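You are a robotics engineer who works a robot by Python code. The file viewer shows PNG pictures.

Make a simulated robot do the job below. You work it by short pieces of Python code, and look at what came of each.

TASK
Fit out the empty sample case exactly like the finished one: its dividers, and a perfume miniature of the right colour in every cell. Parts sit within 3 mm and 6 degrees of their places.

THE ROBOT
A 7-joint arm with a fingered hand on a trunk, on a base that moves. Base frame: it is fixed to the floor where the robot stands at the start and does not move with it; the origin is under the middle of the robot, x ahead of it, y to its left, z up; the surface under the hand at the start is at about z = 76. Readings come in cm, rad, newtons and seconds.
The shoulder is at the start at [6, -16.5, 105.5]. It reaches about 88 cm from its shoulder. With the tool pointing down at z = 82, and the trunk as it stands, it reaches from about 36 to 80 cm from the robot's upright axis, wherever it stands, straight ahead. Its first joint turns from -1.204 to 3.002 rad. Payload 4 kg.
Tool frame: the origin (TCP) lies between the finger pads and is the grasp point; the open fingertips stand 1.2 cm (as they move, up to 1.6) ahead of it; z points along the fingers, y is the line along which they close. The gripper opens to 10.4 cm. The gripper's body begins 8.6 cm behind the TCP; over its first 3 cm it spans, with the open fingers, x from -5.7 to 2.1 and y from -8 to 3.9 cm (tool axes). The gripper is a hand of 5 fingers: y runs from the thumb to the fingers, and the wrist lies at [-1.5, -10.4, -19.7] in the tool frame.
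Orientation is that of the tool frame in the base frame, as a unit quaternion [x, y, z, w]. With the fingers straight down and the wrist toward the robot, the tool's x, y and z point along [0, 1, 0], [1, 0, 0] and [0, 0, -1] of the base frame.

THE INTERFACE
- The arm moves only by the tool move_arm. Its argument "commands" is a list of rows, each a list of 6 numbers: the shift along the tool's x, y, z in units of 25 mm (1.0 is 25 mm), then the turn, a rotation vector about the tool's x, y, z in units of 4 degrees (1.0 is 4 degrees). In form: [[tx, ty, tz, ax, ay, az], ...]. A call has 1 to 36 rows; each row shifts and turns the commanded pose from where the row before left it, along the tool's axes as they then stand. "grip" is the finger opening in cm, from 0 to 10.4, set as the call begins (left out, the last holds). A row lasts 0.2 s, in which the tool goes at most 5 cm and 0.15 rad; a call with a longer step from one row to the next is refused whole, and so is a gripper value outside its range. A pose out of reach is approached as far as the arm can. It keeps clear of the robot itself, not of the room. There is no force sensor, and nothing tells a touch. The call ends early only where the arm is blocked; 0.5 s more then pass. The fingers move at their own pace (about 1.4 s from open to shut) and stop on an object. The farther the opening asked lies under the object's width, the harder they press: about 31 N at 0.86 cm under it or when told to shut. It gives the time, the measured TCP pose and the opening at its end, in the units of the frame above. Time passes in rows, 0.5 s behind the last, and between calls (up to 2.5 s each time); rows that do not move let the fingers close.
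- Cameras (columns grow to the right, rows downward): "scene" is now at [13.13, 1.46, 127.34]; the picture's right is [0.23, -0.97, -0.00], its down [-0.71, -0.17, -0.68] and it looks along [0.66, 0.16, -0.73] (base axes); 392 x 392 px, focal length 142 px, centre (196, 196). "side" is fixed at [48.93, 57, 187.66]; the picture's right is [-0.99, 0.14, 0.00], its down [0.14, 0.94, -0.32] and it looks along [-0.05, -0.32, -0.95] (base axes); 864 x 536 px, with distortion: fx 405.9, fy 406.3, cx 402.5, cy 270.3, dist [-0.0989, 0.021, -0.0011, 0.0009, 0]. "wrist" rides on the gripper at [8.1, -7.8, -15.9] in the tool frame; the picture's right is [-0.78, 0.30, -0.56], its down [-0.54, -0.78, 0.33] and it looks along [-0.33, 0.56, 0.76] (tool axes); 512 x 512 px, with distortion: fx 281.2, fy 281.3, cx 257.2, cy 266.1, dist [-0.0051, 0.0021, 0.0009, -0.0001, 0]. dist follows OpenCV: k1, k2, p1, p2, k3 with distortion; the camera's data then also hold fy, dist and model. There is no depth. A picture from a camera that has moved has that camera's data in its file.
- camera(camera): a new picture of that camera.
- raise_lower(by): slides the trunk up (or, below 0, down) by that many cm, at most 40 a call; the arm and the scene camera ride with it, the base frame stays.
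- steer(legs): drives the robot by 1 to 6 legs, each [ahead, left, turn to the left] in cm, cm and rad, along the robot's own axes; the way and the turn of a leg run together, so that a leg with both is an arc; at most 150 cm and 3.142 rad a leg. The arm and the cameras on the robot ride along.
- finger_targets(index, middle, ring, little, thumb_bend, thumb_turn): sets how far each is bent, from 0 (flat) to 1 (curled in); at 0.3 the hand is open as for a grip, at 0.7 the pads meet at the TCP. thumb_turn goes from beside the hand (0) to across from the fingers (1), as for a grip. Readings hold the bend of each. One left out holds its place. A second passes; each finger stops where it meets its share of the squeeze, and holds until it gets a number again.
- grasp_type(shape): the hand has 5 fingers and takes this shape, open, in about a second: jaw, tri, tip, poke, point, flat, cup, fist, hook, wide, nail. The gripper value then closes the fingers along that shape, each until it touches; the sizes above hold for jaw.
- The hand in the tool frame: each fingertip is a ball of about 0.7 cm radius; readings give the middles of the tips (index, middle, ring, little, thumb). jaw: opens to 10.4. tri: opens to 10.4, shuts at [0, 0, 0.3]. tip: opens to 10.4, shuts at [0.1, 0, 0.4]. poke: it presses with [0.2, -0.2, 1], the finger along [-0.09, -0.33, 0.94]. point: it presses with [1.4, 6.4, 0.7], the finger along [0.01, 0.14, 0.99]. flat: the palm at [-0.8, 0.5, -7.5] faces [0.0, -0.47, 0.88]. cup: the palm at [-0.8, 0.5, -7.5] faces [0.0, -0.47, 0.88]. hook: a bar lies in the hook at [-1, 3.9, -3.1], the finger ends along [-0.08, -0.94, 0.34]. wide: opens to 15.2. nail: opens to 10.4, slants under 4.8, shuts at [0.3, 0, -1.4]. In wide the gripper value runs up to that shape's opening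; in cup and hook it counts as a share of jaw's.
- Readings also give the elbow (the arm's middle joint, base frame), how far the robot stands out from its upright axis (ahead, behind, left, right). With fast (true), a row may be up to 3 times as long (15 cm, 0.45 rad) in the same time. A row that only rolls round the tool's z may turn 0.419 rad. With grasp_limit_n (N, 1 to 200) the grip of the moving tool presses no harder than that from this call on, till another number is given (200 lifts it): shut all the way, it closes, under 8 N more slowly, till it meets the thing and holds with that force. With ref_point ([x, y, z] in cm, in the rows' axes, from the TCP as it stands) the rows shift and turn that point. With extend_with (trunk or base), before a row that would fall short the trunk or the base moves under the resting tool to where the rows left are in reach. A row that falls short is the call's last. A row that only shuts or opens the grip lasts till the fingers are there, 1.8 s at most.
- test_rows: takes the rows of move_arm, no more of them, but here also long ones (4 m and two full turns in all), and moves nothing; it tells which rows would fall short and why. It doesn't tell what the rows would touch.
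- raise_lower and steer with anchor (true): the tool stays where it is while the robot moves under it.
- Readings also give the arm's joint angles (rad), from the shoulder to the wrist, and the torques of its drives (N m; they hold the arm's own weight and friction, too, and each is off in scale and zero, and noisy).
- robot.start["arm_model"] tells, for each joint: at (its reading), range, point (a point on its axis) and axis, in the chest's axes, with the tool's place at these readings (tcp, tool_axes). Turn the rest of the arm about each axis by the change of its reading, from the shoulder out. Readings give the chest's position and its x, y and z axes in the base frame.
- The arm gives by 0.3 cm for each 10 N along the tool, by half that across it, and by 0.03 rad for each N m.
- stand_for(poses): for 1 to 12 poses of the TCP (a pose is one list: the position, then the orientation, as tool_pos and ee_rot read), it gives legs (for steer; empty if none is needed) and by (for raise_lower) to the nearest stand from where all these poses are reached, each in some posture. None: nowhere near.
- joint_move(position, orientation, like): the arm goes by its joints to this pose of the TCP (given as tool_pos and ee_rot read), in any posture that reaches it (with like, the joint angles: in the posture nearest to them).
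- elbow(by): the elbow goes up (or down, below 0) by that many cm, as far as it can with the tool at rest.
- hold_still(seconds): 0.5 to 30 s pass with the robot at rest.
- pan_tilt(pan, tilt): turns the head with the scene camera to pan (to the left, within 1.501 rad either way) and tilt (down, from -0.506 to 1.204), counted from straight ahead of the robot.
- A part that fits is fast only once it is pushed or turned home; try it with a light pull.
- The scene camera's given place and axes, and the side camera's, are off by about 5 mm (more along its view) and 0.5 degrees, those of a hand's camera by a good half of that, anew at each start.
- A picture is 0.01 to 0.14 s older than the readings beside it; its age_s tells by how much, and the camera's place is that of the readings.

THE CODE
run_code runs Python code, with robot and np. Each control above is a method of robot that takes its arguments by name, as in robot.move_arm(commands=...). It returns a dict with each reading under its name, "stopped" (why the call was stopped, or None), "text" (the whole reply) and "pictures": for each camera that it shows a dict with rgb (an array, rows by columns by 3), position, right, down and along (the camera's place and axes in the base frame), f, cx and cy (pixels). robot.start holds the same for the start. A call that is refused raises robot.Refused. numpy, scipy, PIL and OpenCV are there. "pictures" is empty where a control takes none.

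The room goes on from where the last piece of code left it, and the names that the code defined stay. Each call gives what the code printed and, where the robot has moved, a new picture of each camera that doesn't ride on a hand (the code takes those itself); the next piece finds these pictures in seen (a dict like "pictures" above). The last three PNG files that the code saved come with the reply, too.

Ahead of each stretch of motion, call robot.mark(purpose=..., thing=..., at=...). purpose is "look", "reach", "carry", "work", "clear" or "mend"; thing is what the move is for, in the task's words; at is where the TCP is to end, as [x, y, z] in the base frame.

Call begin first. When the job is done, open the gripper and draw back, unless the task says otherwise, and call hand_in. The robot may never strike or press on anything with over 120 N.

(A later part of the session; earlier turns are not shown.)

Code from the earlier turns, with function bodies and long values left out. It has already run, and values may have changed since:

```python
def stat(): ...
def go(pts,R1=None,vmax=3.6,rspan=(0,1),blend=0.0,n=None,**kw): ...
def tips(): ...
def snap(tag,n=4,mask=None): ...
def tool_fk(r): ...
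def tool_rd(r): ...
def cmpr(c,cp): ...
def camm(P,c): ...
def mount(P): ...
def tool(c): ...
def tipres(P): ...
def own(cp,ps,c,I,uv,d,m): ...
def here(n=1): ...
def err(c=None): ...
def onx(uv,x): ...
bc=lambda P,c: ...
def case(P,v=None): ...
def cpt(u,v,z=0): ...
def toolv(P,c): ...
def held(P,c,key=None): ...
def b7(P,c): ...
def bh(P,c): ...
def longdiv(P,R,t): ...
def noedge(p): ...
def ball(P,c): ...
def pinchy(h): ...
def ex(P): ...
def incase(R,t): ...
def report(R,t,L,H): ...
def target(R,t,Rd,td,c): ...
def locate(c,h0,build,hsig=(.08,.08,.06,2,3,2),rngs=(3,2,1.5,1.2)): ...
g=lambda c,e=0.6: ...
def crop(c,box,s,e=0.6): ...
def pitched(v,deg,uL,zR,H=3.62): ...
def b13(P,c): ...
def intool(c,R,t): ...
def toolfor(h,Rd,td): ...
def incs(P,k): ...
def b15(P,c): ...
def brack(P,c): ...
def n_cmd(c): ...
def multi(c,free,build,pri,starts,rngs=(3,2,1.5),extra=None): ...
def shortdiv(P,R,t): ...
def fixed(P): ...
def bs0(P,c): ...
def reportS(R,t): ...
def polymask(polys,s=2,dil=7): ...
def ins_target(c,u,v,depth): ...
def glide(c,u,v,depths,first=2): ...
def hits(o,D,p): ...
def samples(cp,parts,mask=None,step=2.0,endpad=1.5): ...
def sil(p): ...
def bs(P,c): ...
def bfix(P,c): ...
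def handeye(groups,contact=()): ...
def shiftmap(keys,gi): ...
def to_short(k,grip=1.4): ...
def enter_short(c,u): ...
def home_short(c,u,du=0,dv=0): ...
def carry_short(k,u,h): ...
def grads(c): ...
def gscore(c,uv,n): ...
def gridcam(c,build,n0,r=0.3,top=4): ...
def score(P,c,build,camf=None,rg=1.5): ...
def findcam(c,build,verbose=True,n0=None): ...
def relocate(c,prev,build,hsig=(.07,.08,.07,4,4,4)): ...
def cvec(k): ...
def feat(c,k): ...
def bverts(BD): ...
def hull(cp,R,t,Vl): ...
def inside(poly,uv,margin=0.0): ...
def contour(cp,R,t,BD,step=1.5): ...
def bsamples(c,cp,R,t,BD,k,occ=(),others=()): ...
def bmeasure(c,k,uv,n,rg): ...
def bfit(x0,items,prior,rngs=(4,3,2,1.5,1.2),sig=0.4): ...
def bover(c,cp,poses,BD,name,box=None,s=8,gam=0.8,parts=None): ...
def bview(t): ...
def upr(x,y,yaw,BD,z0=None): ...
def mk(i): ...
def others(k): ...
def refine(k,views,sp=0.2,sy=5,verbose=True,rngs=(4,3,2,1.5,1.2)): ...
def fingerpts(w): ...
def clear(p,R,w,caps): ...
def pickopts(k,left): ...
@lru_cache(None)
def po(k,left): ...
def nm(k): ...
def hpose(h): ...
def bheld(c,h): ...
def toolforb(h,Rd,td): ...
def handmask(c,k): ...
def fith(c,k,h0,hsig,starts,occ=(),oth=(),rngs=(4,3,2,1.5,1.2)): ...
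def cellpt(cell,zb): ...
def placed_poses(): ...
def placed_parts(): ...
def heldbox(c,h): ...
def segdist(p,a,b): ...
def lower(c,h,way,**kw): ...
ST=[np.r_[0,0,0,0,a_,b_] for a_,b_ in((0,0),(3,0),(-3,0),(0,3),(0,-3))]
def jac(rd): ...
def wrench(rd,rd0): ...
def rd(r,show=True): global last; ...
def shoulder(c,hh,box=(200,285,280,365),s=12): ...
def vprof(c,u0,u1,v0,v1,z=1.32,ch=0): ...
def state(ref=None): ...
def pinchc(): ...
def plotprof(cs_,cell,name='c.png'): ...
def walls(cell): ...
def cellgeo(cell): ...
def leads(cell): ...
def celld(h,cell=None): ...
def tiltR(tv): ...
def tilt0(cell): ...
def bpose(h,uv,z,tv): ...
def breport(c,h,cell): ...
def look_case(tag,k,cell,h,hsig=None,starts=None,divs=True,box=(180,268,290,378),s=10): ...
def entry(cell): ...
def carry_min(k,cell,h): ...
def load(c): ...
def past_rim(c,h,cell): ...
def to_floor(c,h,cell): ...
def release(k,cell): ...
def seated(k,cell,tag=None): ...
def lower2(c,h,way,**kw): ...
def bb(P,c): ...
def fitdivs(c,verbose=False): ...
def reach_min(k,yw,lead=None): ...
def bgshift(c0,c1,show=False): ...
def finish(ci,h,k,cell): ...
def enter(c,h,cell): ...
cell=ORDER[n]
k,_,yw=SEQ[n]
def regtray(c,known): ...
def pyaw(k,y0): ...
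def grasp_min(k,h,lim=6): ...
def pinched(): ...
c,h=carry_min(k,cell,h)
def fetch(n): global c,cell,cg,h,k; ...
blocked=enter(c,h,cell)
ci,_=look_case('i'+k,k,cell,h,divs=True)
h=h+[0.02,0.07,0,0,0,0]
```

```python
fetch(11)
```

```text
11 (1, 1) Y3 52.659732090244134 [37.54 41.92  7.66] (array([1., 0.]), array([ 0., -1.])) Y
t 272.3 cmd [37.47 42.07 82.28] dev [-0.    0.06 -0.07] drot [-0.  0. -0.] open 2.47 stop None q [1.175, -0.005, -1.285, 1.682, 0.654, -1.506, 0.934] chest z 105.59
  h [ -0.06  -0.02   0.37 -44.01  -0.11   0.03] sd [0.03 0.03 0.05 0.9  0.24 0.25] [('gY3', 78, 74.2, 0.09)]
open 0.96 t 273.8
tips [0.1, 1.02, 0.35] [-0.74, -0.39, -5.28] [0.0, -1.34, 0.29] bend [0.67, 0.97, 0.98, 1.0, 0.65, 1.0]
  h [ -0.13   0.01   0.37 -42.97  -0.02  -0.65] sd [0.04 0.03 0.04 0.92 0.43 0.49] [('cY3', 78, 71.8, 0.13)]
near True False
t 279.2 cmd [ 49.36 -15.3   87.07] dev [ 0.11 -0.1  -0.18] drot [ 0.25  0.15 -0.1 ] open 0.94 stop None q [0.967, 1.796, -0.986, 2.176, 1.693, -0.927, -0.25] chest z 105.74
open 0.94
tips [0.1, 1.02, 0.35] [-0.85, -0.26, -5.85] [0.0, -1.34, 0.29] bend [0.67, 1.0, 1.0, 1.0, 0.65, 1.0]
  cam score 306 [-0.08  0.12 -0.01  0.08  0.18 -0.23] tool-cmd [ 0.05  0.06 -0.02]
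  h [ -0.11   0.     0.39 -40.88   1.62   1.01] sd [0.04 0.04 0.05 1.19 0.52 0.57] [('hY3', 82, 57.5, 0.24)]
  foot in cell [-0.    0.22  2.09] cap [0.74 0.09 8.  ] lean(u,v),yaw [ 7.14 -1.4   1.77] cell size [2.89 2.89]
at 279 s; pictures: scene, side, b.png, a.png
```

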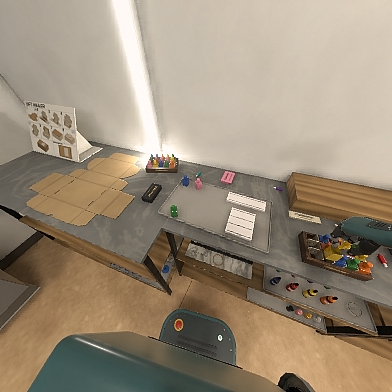

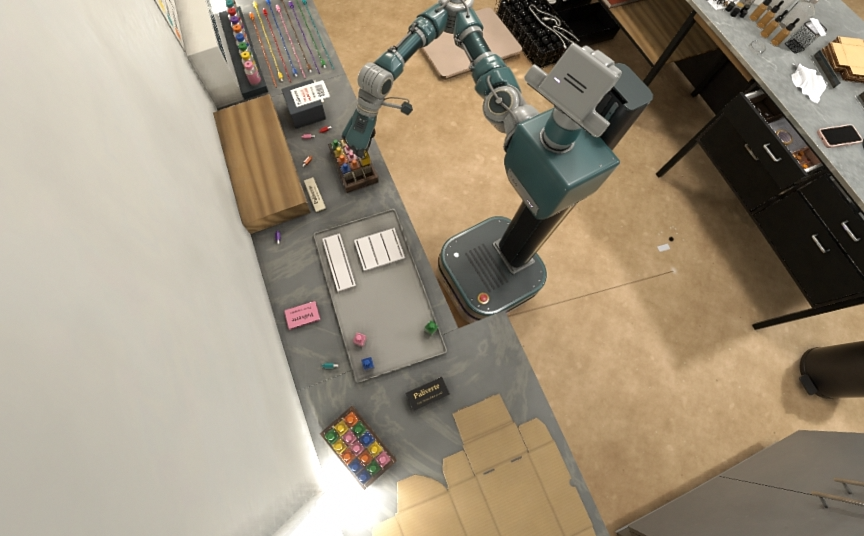

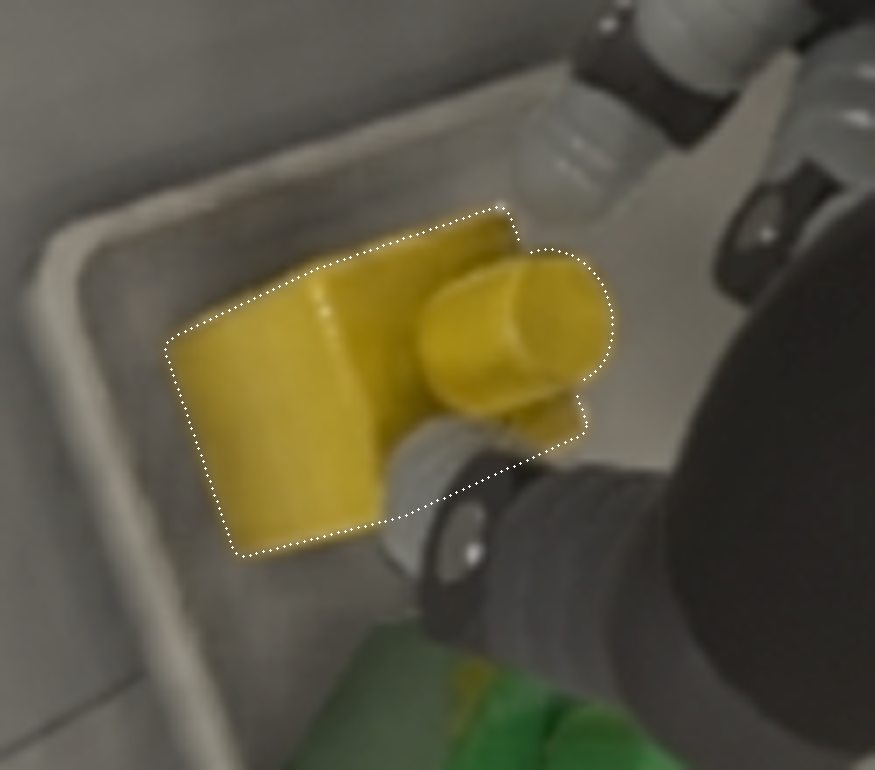

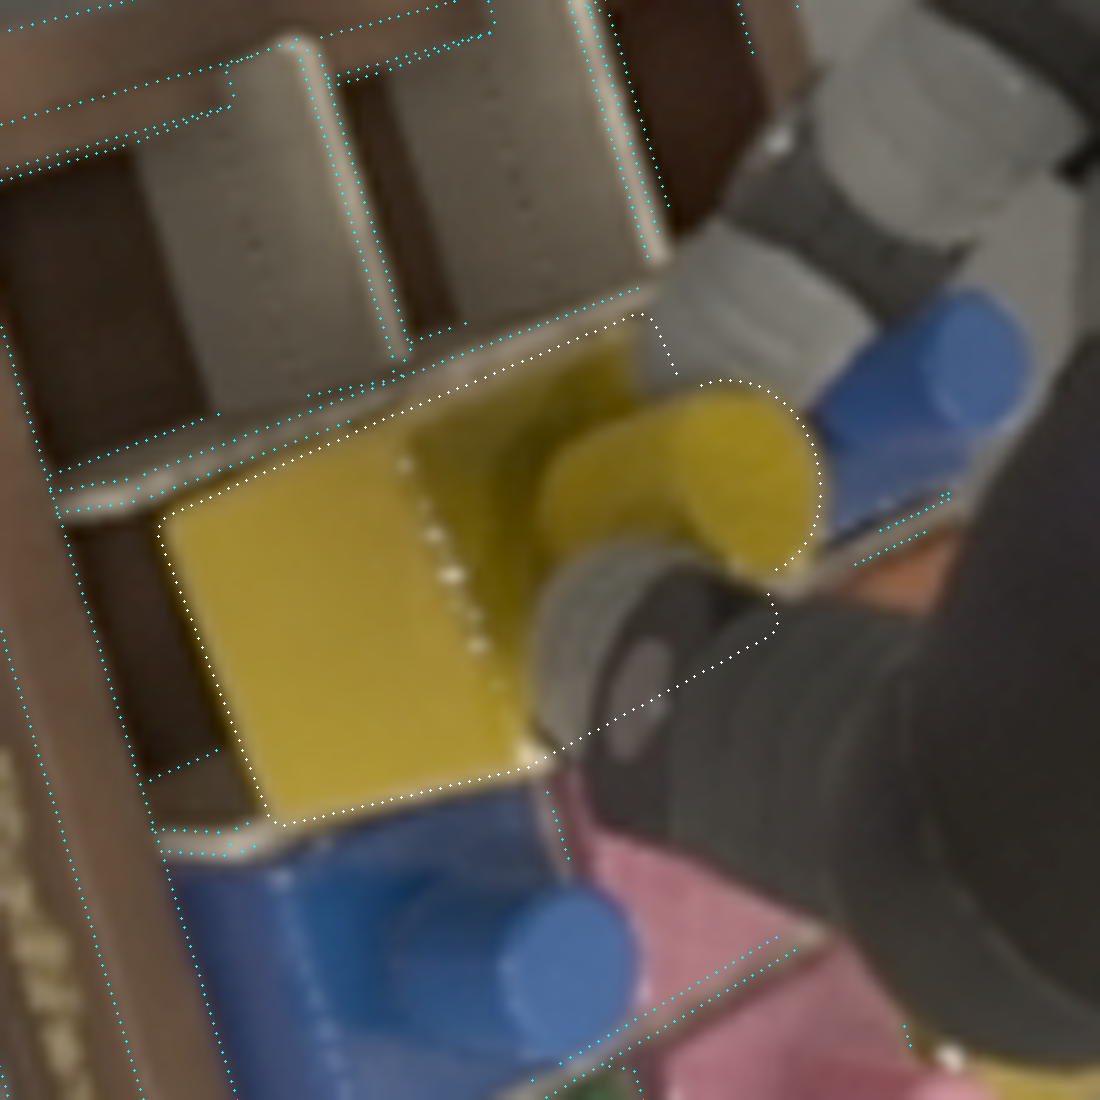

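```python
blocked=enter(c,h,cell);print(blocked)
ci,hi=look_case('i'+k,k,cell,h,[.05,.05,.03,2,1.5,1.5],ST[:1]);print(walls(cell))
```

```text
load [ 2.1   1.37 -2.23] dz 0.18 tips moved [0. 0. 0.] [0. 0. 0.] t 280.6
False
  cam score 304 [-0.02  0.16  0.15  0.17  0.31 -0.25] tool-cmd [-0.05 -0.04  0.01]
  h [ -0.15  -0.03   0.38 -41.72   1.36   1.24] sd [0.03 0.03 0.03 0.88 0.45 0.47] [('iY3', 83, 56.9, 0.19)]
  foot in cell [-0.13  0.06  0.71] cap [0.3  0.04 6.66] lean(u,v),yaw [ 4.21 -0.18 -0.36] cell size [2.96 2.89]
[[1.67 4.63]
 [1.66 4.55]]
at 281 s; pictures: scene, side, a.png
```

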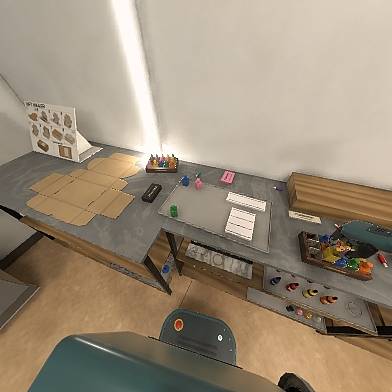

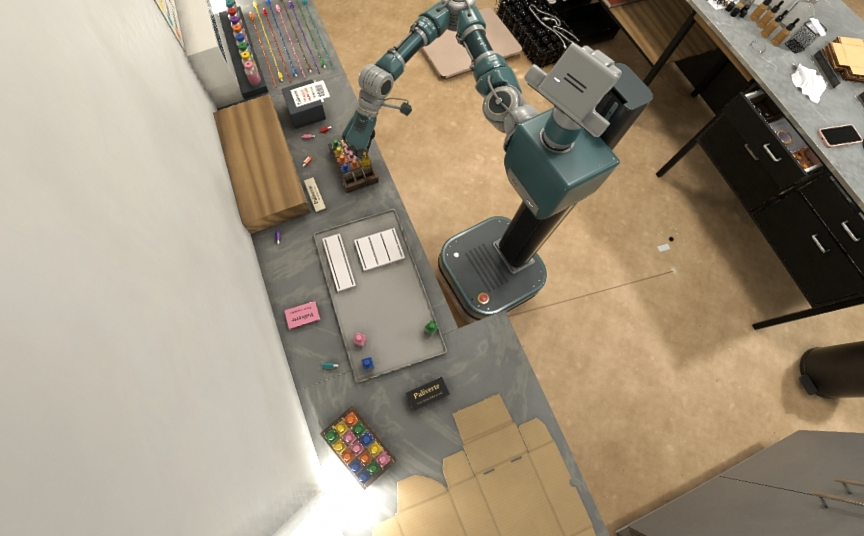

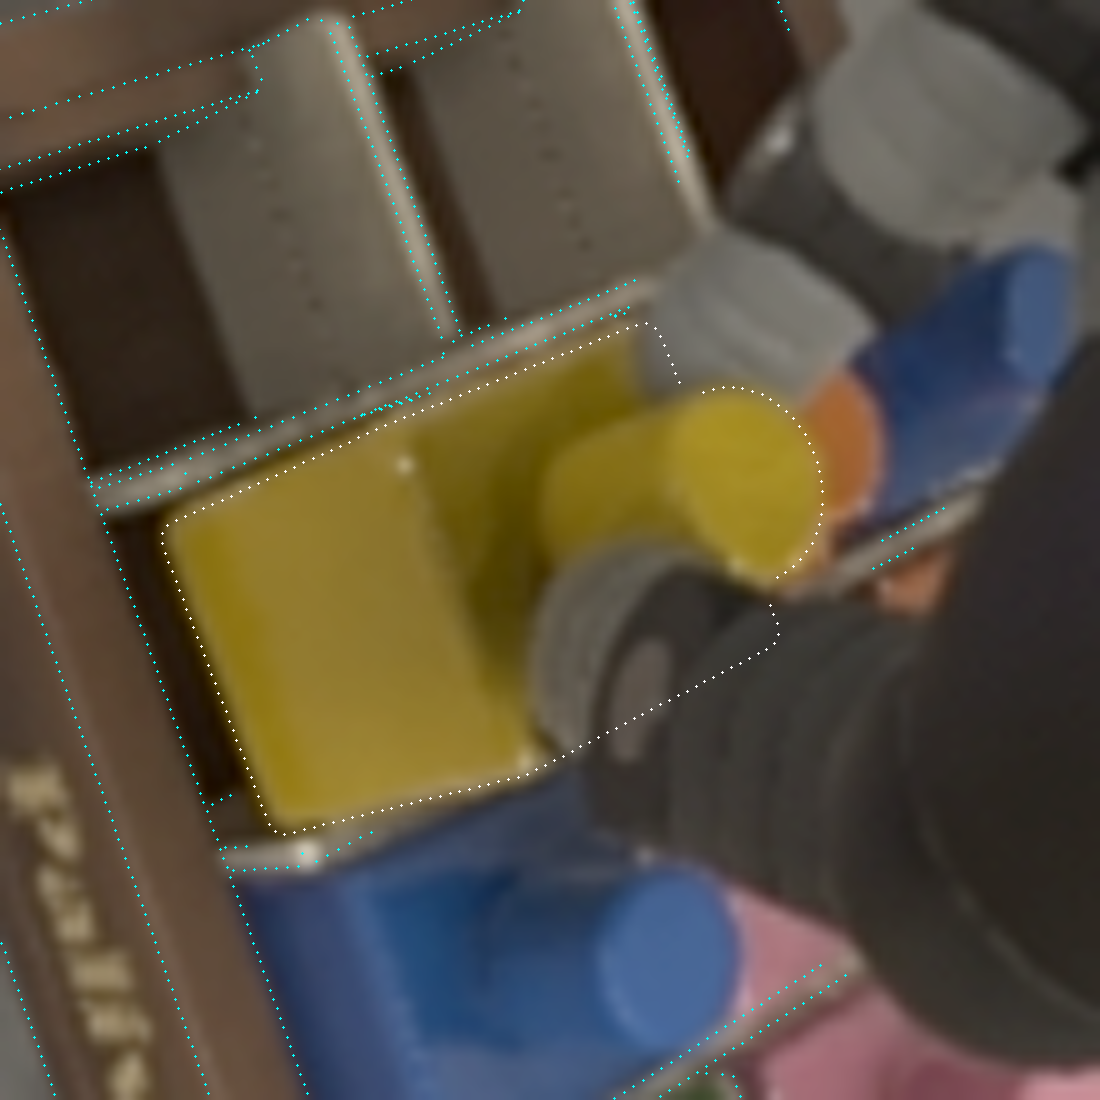

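```python
h=(h+hi)/2;ok=finish(ci,h,k,cell)
```

```text
load [-0.11 -0.45  0.08] dz -0.17 tips moved [0. 0. 0.] [-0.19 -0.01  0.  ] t 281.6
  load [2.42 1.75 0.26] dz -0.06 tips moved [0. 0. 0.] [ 0.01 -0.08 -0.02] t 282.6
  cam score 285 [ 0.06  0.08  0.04  0.3   0.34 -0.2 ] tool-cmd [-0.11  0.01 -0.  ]
  seated (u,v,z,yaw) [ 0.07 -0.02 -0.05 -2.43] [0.01 0.07 0.09 1.02] [('rY3', 45, 38.2, 0.18)]
at 284 s; pictures: scene, side, b.png
```

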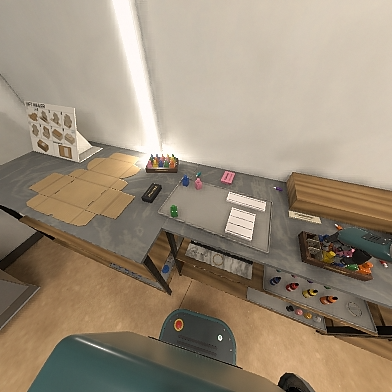

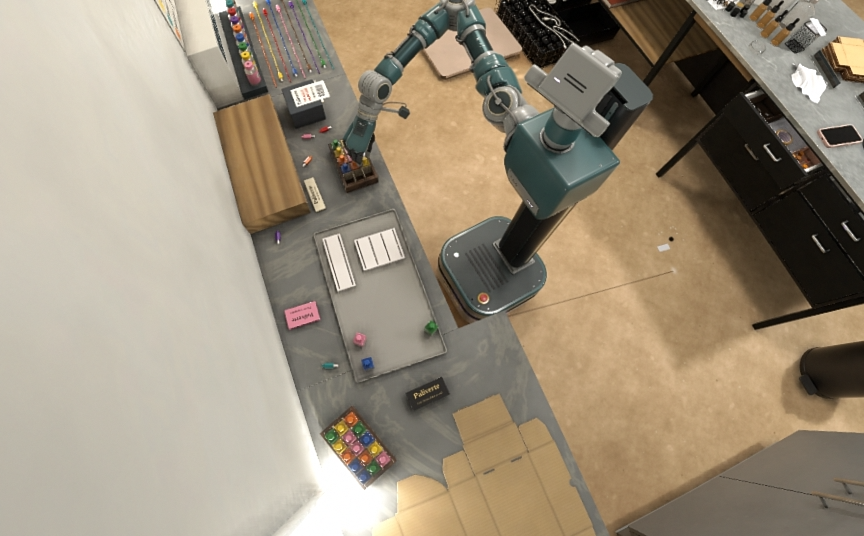

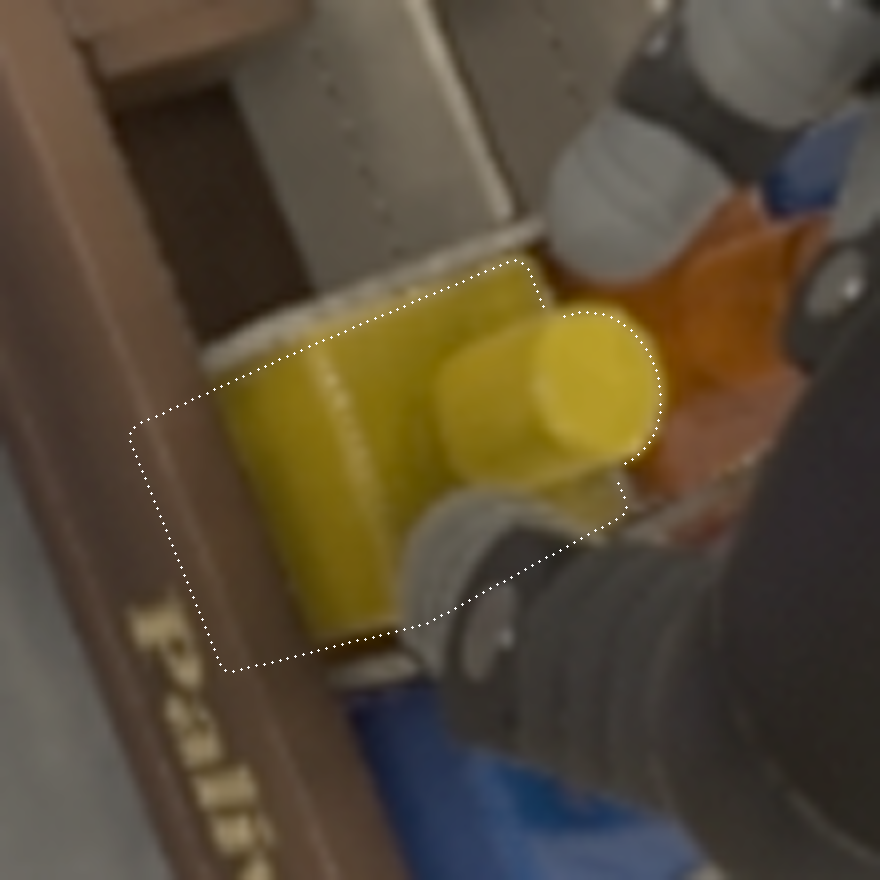

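```python
fetch(12)
```

```text
12 (2, -1) B3 52.31085751850416 [56.01 44.6   7.31] (array([0., 0.]), array([-1.,  1.])) B
t 289.0 cmd [55.95 44.75 82.28] dev [-0.    0.12 -0.04] drot [ 0.18  0.18 -0.01] open 2.31 stop None q [1.374, -0.026, -1.323, 1.037, 0.969, -1.101, 0.513] chest z 105.27
  h [ -0.14  -0.04   0.42 -45.36  -0.32   0.15] sd [0.03 0.03 0.05 1.02 0.26 0.27] [('gB3', 80, 57.4, 0.25)]
open 1.03 t 290.3
tips [0.16, 1.01, 0.32] [-0.9, -0.23, -5.08] [0.0, -1.4, 0.26] bend [0.67, 0.95, 0.97, 0.99, 0.64, 1.0]
  h [ -0.17  -0.03   0.43 -44.03   0.91   0.18] sd [0.04 0.04 0.04 1.05 0.51 0.56] [('cB3', 80, 55.6, 0.24)]
near True False
t 295.4 cmd [ 55.11 -11.22  86.89] dev [-0.09  0.05 -0.05] drot [0.24 0.14 0.04] open 0.79 stop None q [1.121, 1.585, -1.091, 1.979, 1.751, -0.944, -0.304] chest z 105.42
open 0.79
tips [0.12, 1.01, 0.48] [-0.74, -0.19, -5.85] [0.0, -1.4, 0.26] bend [0.66, 1.0, 1.0, 1.0, 0.65, 1.0]
  cam score 291 [-0.06  0.18 -0.09  0.17 -0.22 -0.13] tool-cmd [0.01 0.09 0.02]
  h [ -0.13   0.     0.46 -46.09   1.35   3.7 ] sd [0.04 0.03 0.05 1.09 0.43 0.52] [('hB3', 85, 67.8, 0.2)]
  foot in cell [ 0.19 -0.02  1.94] cap [ 0.34 -0.19  7.89] lean(u,v),yaw [ 1.47 -1.67 -2.01] cell size [2.89 2.91]
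at 295 s; pictures: scene, side, b.png, a.png
```

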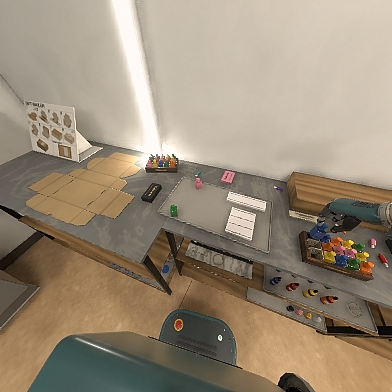

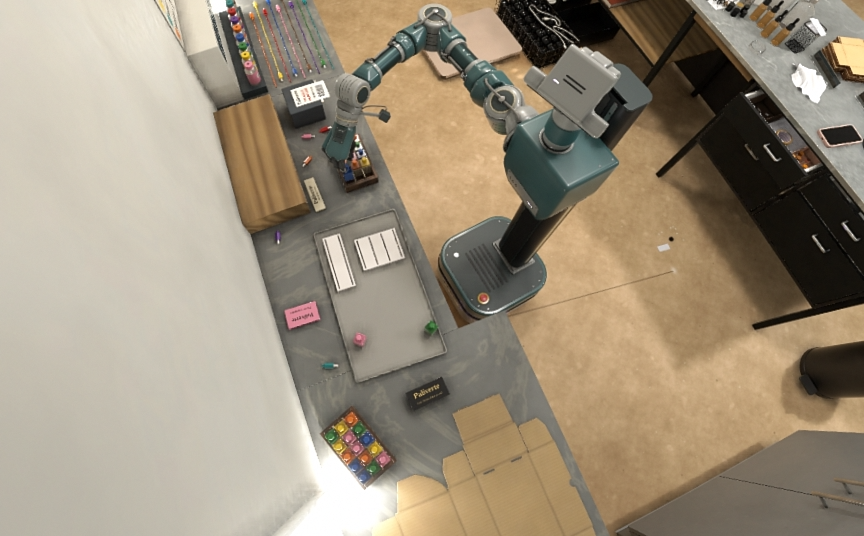

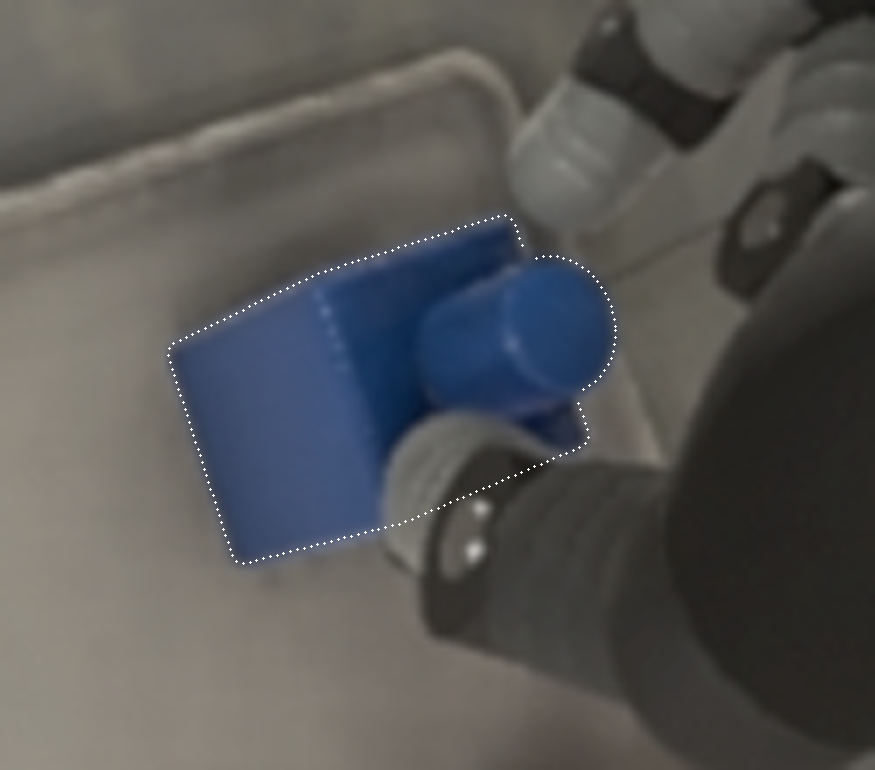

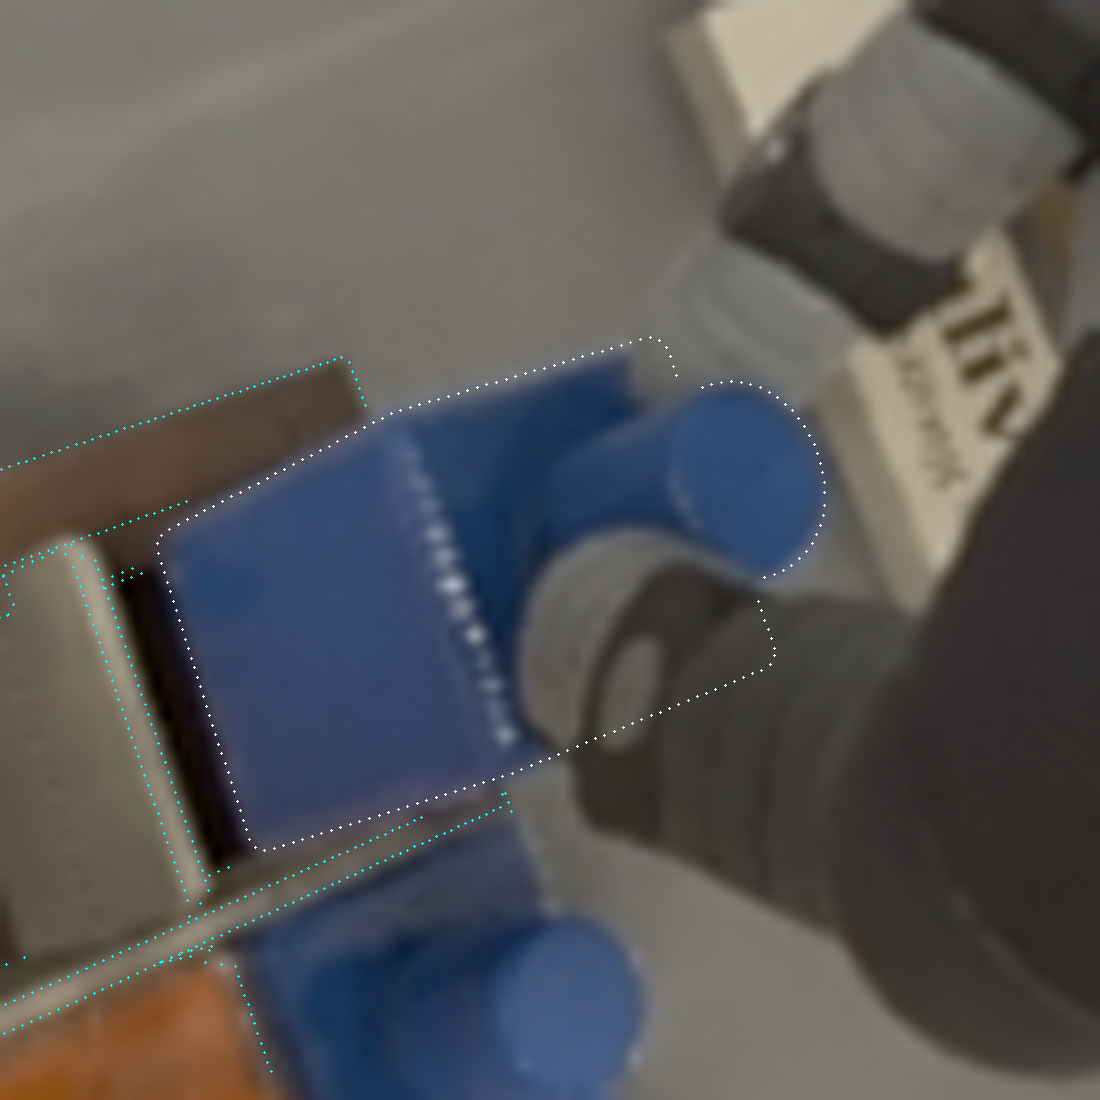

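```python
def entry(cell):
    lead,snug=leads(cell);cc,_=cellgeo(cell);return cc-0.14*lead-np.array([0.17,0.22])*snug
h=h-[0.02,0.02,0.03,0,0,0]
blocked=enter(c,h,cell);print(blocked)
ci,_=look_case('i'+k,k,cell,h,divs=True);print(walls(cell))
plotprof([ci],cell)
```

```text
load [ 2.29  1.83 -1.5 ] dz -0.09 tips moved [0. 0. 0.] [0. 0. 0.] t 296.5
False
  cam score 296 [ 0.05  0.06 -0.08  0.12 -0.04 -0.18] tool-cmd [ 0.01  0.13 -0.06]
  foot in cell [-0.09  0.1   0.74] cap [-0.07  0.1   6.7 ] lean(u,v),yaw [ 0.19  0.03 -0.  ] cell size [2.9  2.92]
[[ 4.75  7.65]
 [-4.55 -1.63]]
at 297 s; pictures: scene, side, a.png, c.png
```

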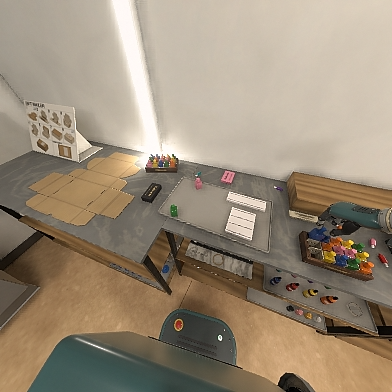

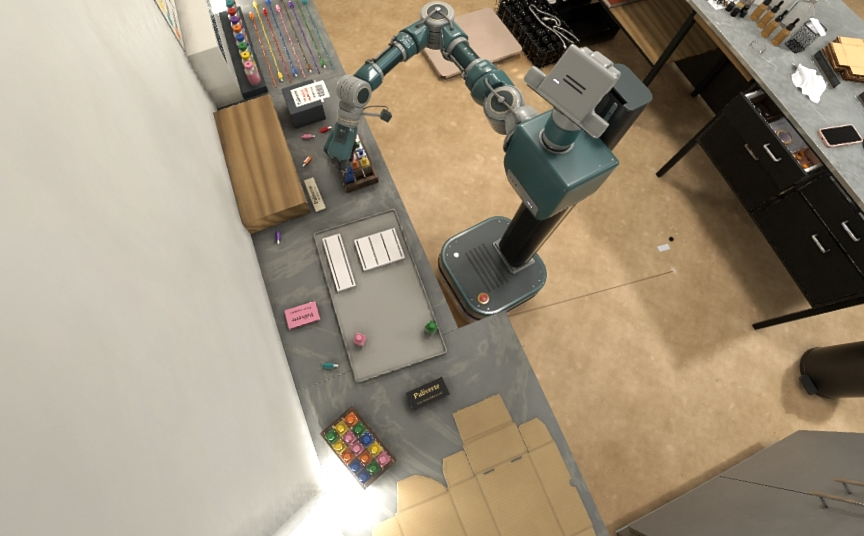

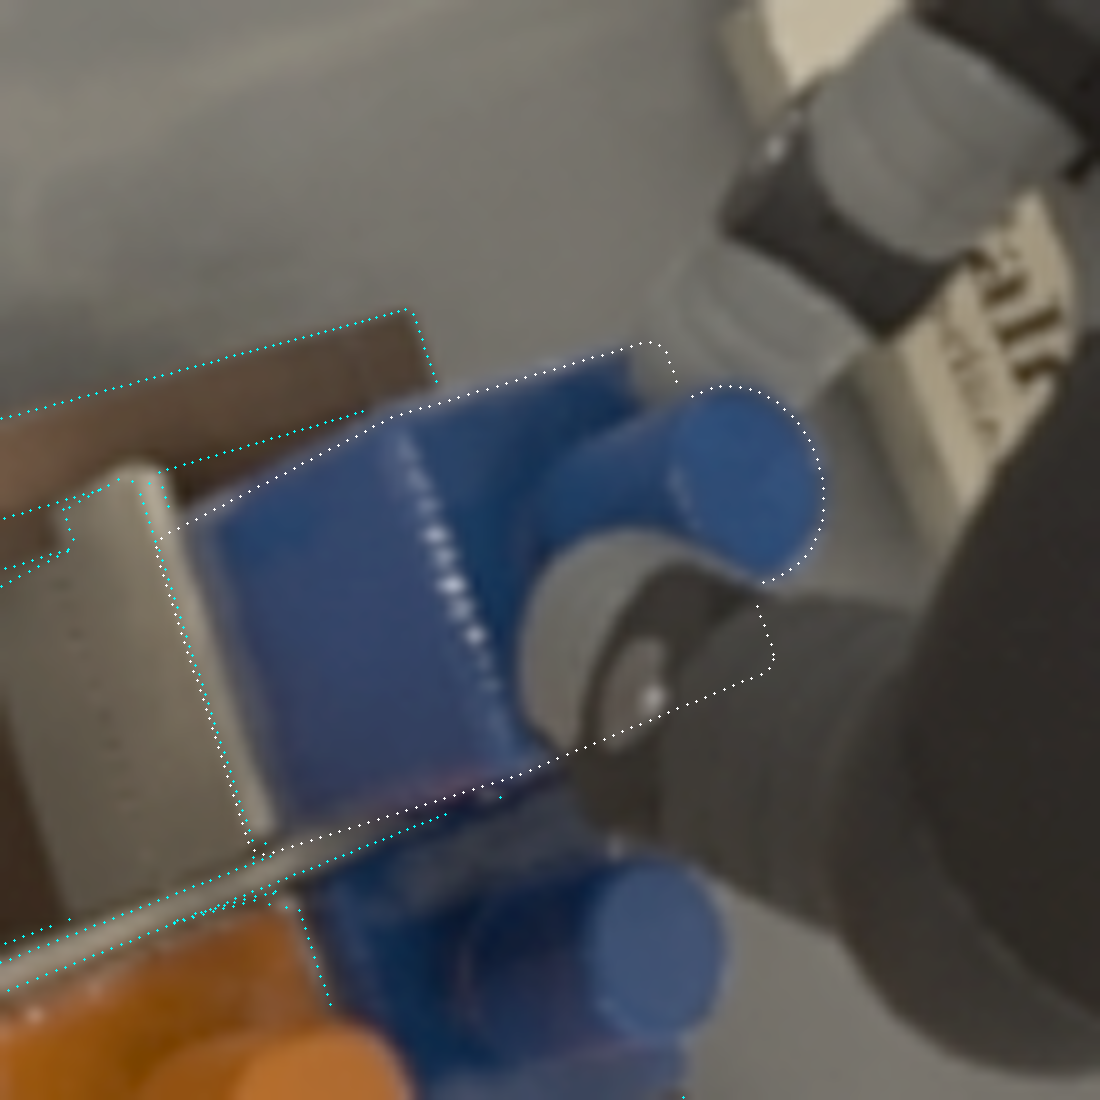

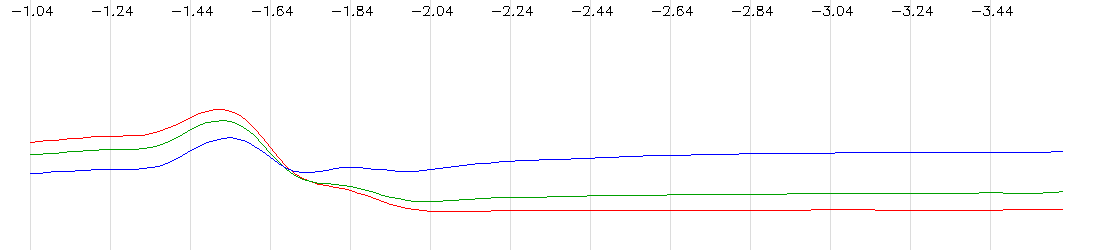

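```python
h=h+[0.02,0.02,0,0,0,0]
ok=finish(ci,h,k,cell)
```

```text
load [-1.2  -0.69  2.03] dz 0.04 tips moved [0. 0. 0.] [0. 0. 0.] t 297.6
  load [-0.17  1.01  1.79] dz 0.05 tips moved [ 0.07 -0.02 -0.05] [0. 0. 0.] t 298.5
  cam score 287 [-0.02  0.18 -0.04  0.25 -0.13 -0.19] tool-cmd [ 0.02  0.08 -0.13]
  seated (u,v,z,yaw) [0.03 0.02 0.02 1.11] [0.02 0.08 0.09 1.13] [('rB3', 32, 28.2, 0.17)]
at 300 s; pictures: scene, side, b.png
```

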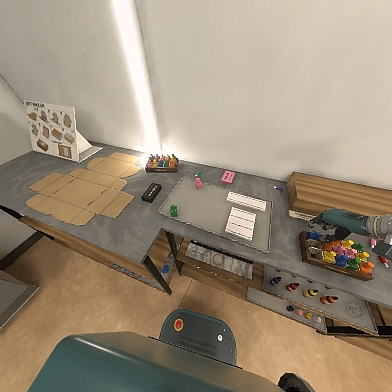

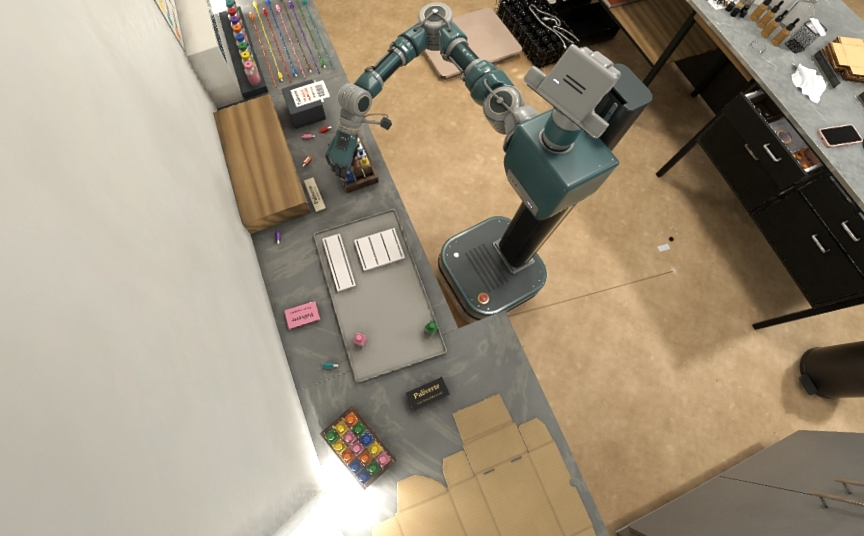

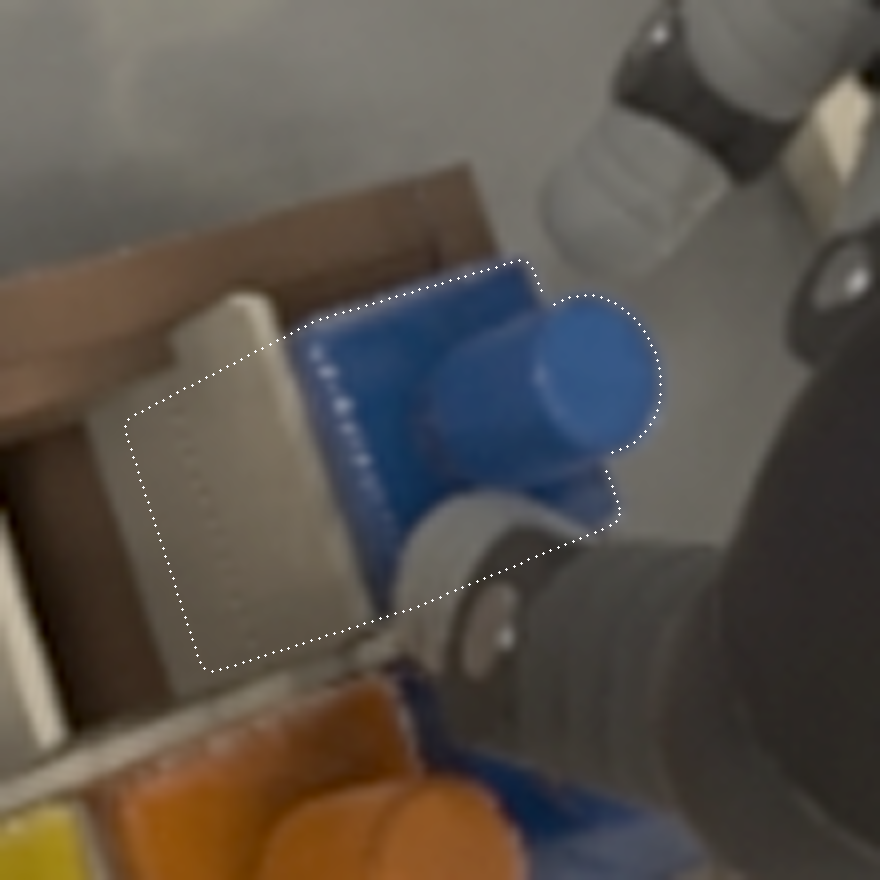

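```python
def leads(cell):
    i,j=cell
    snug=np.array([-np.sign(i) if abs(i)==2 else 0,-j],float)
    lead=np.array([0 if abs(i)==2 else (1 if j==1 else -1),0 if j else -1],float)
    return lead,snug
fetch(13)
```

```text
13 (2, 0) G2 84.65852575236849 [37.9  37.51 39.66] (array([ 0., -1.]), array([-1.,  0.])) G
t 304.3 cmd [37.77 37.6  82.28] dev [-0.01 -0.02  0.06] drot [0.35 0.21 0.3 ] open 2.35 stop None q [1.309, 0.239, -1.381, 1.768, 1.11, -1.129, 0.386] chest z 105.38
  h [ -0.07   0.03   0.42 -46.04  -0.39   0.25] sd [0.04 0.03 0.05 1.32 0.27 0.28] [('gG2', 78, 47.7, 0.26)]
open 1.05 t 305.4
tips [0.12, 1.05, 0.37] [-0.73, -0.43, -4.97] [-0.02, -1.25, 0.23] bend [0.66, 0.95, 0.97, 0.97, 0.66, 1.0]
  h [ -0.11   0.09   0.42 -44.29  -1.52   0.05] sd [0.04 0.03 0.04 1.32 0.59 0.69] [('cG2', 78, 47.9, 0.18)]
near False True
t 310.2 cmd [ 52.59 -11.92  87.01] dev [ 0.02 -0.12 -0.14] drot [0.03 0.04 0.17] open 0.84 stop None q [1.122, 1.567, -1.061, 1.937, 1.854, -1.115, -0.293] chest z 105.49
open 0.84
tips [0.16, 1.17, 0.45] [-0.8, -0.2, -5.9] [-0.02, -1.25, 0.23] bend [0.65, 1.0, 1.0, 1.0, 0.67, 1.0]
  cam score 285 [-0.05  0.12 -0.1   0.38 -0.32 -0.28] tool-cmd [ 0.02  0.   -0.06]
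  h [ -0.05   0.07   0.42 -45.64  -1.34   1.28] sd [0.04 0.04 0.04 1.09 0.44 0.56] [('hG2', 78, 66.6, 0.13)]
  foot in cell [0.19 0.04 2.03] cap [ 0.22 -0.76  7.94] lean(u,v),yaw [ 0.38 -7.7  -1.19] cell size [2.85 2.9 ]
at 310 s; pictures: scene, side, b.png, a.png
```

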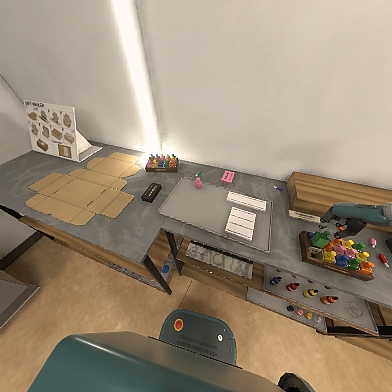

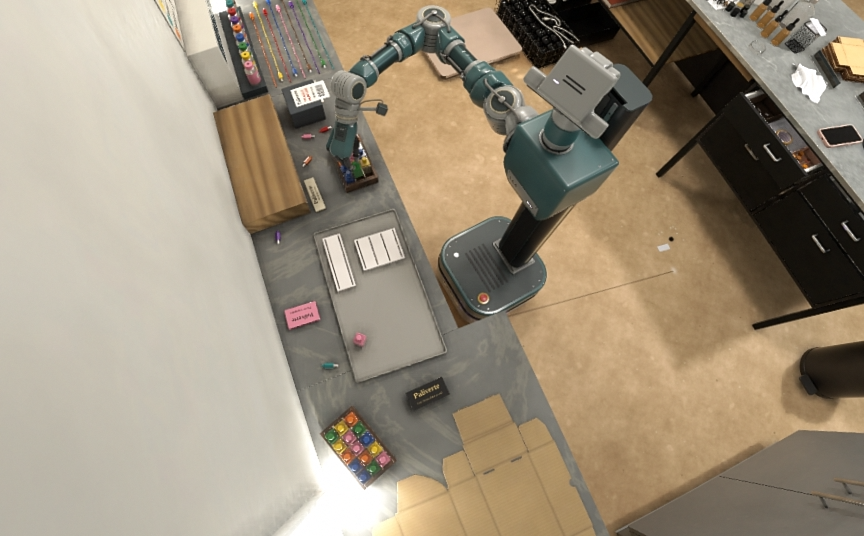

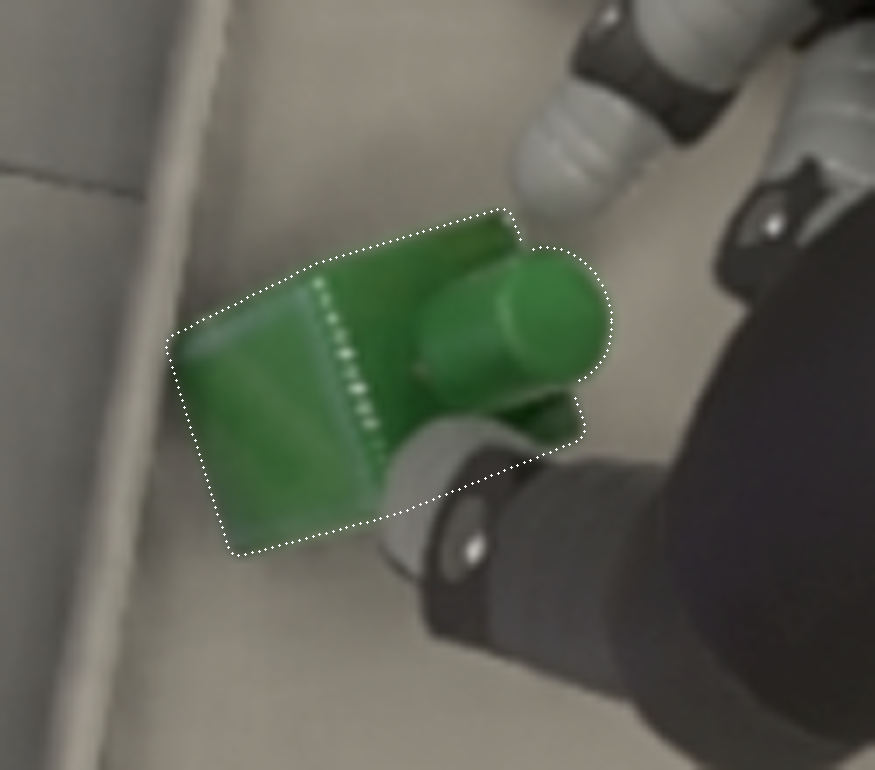

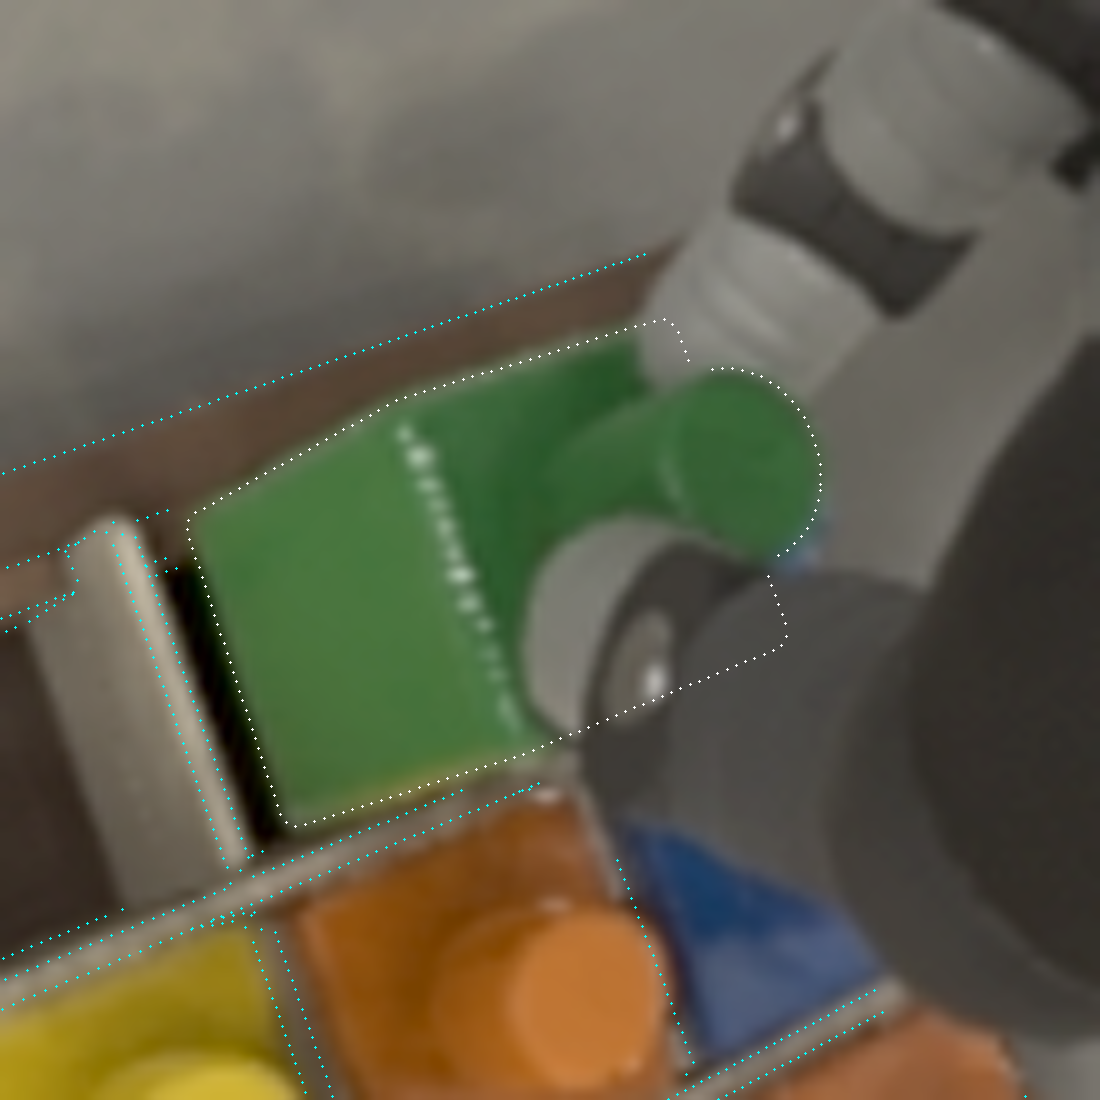

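```python
blocked=enter(c,h,cell);print(blocked)
ci,_=look_case('i'+k,k,cell,h,divs=True);print(walls(cell))
```

```text
load [0.1  1.4  0.45] dz -0.04 tips moved [-0.02 -0.08 -0.03] [0. 0. 0.] t 311.7
False
  cam score 285 [-0.06  0.12  0.02  0.18  0.08 -0.1 ] tool-cmd [ 0.04  0.08 -0.1 ]
  foot in cell [-0.02 -0.1   0.64] cap [-0.03 -0.49  6.59] lean(u,v),yaw [-0.09 -3.73 -0.13] cell size [2.86 2.92]
[[ 4.79  7.65]
 [-1.45  1.47]]
at 312 s; pictures: scene, side, a.png
```

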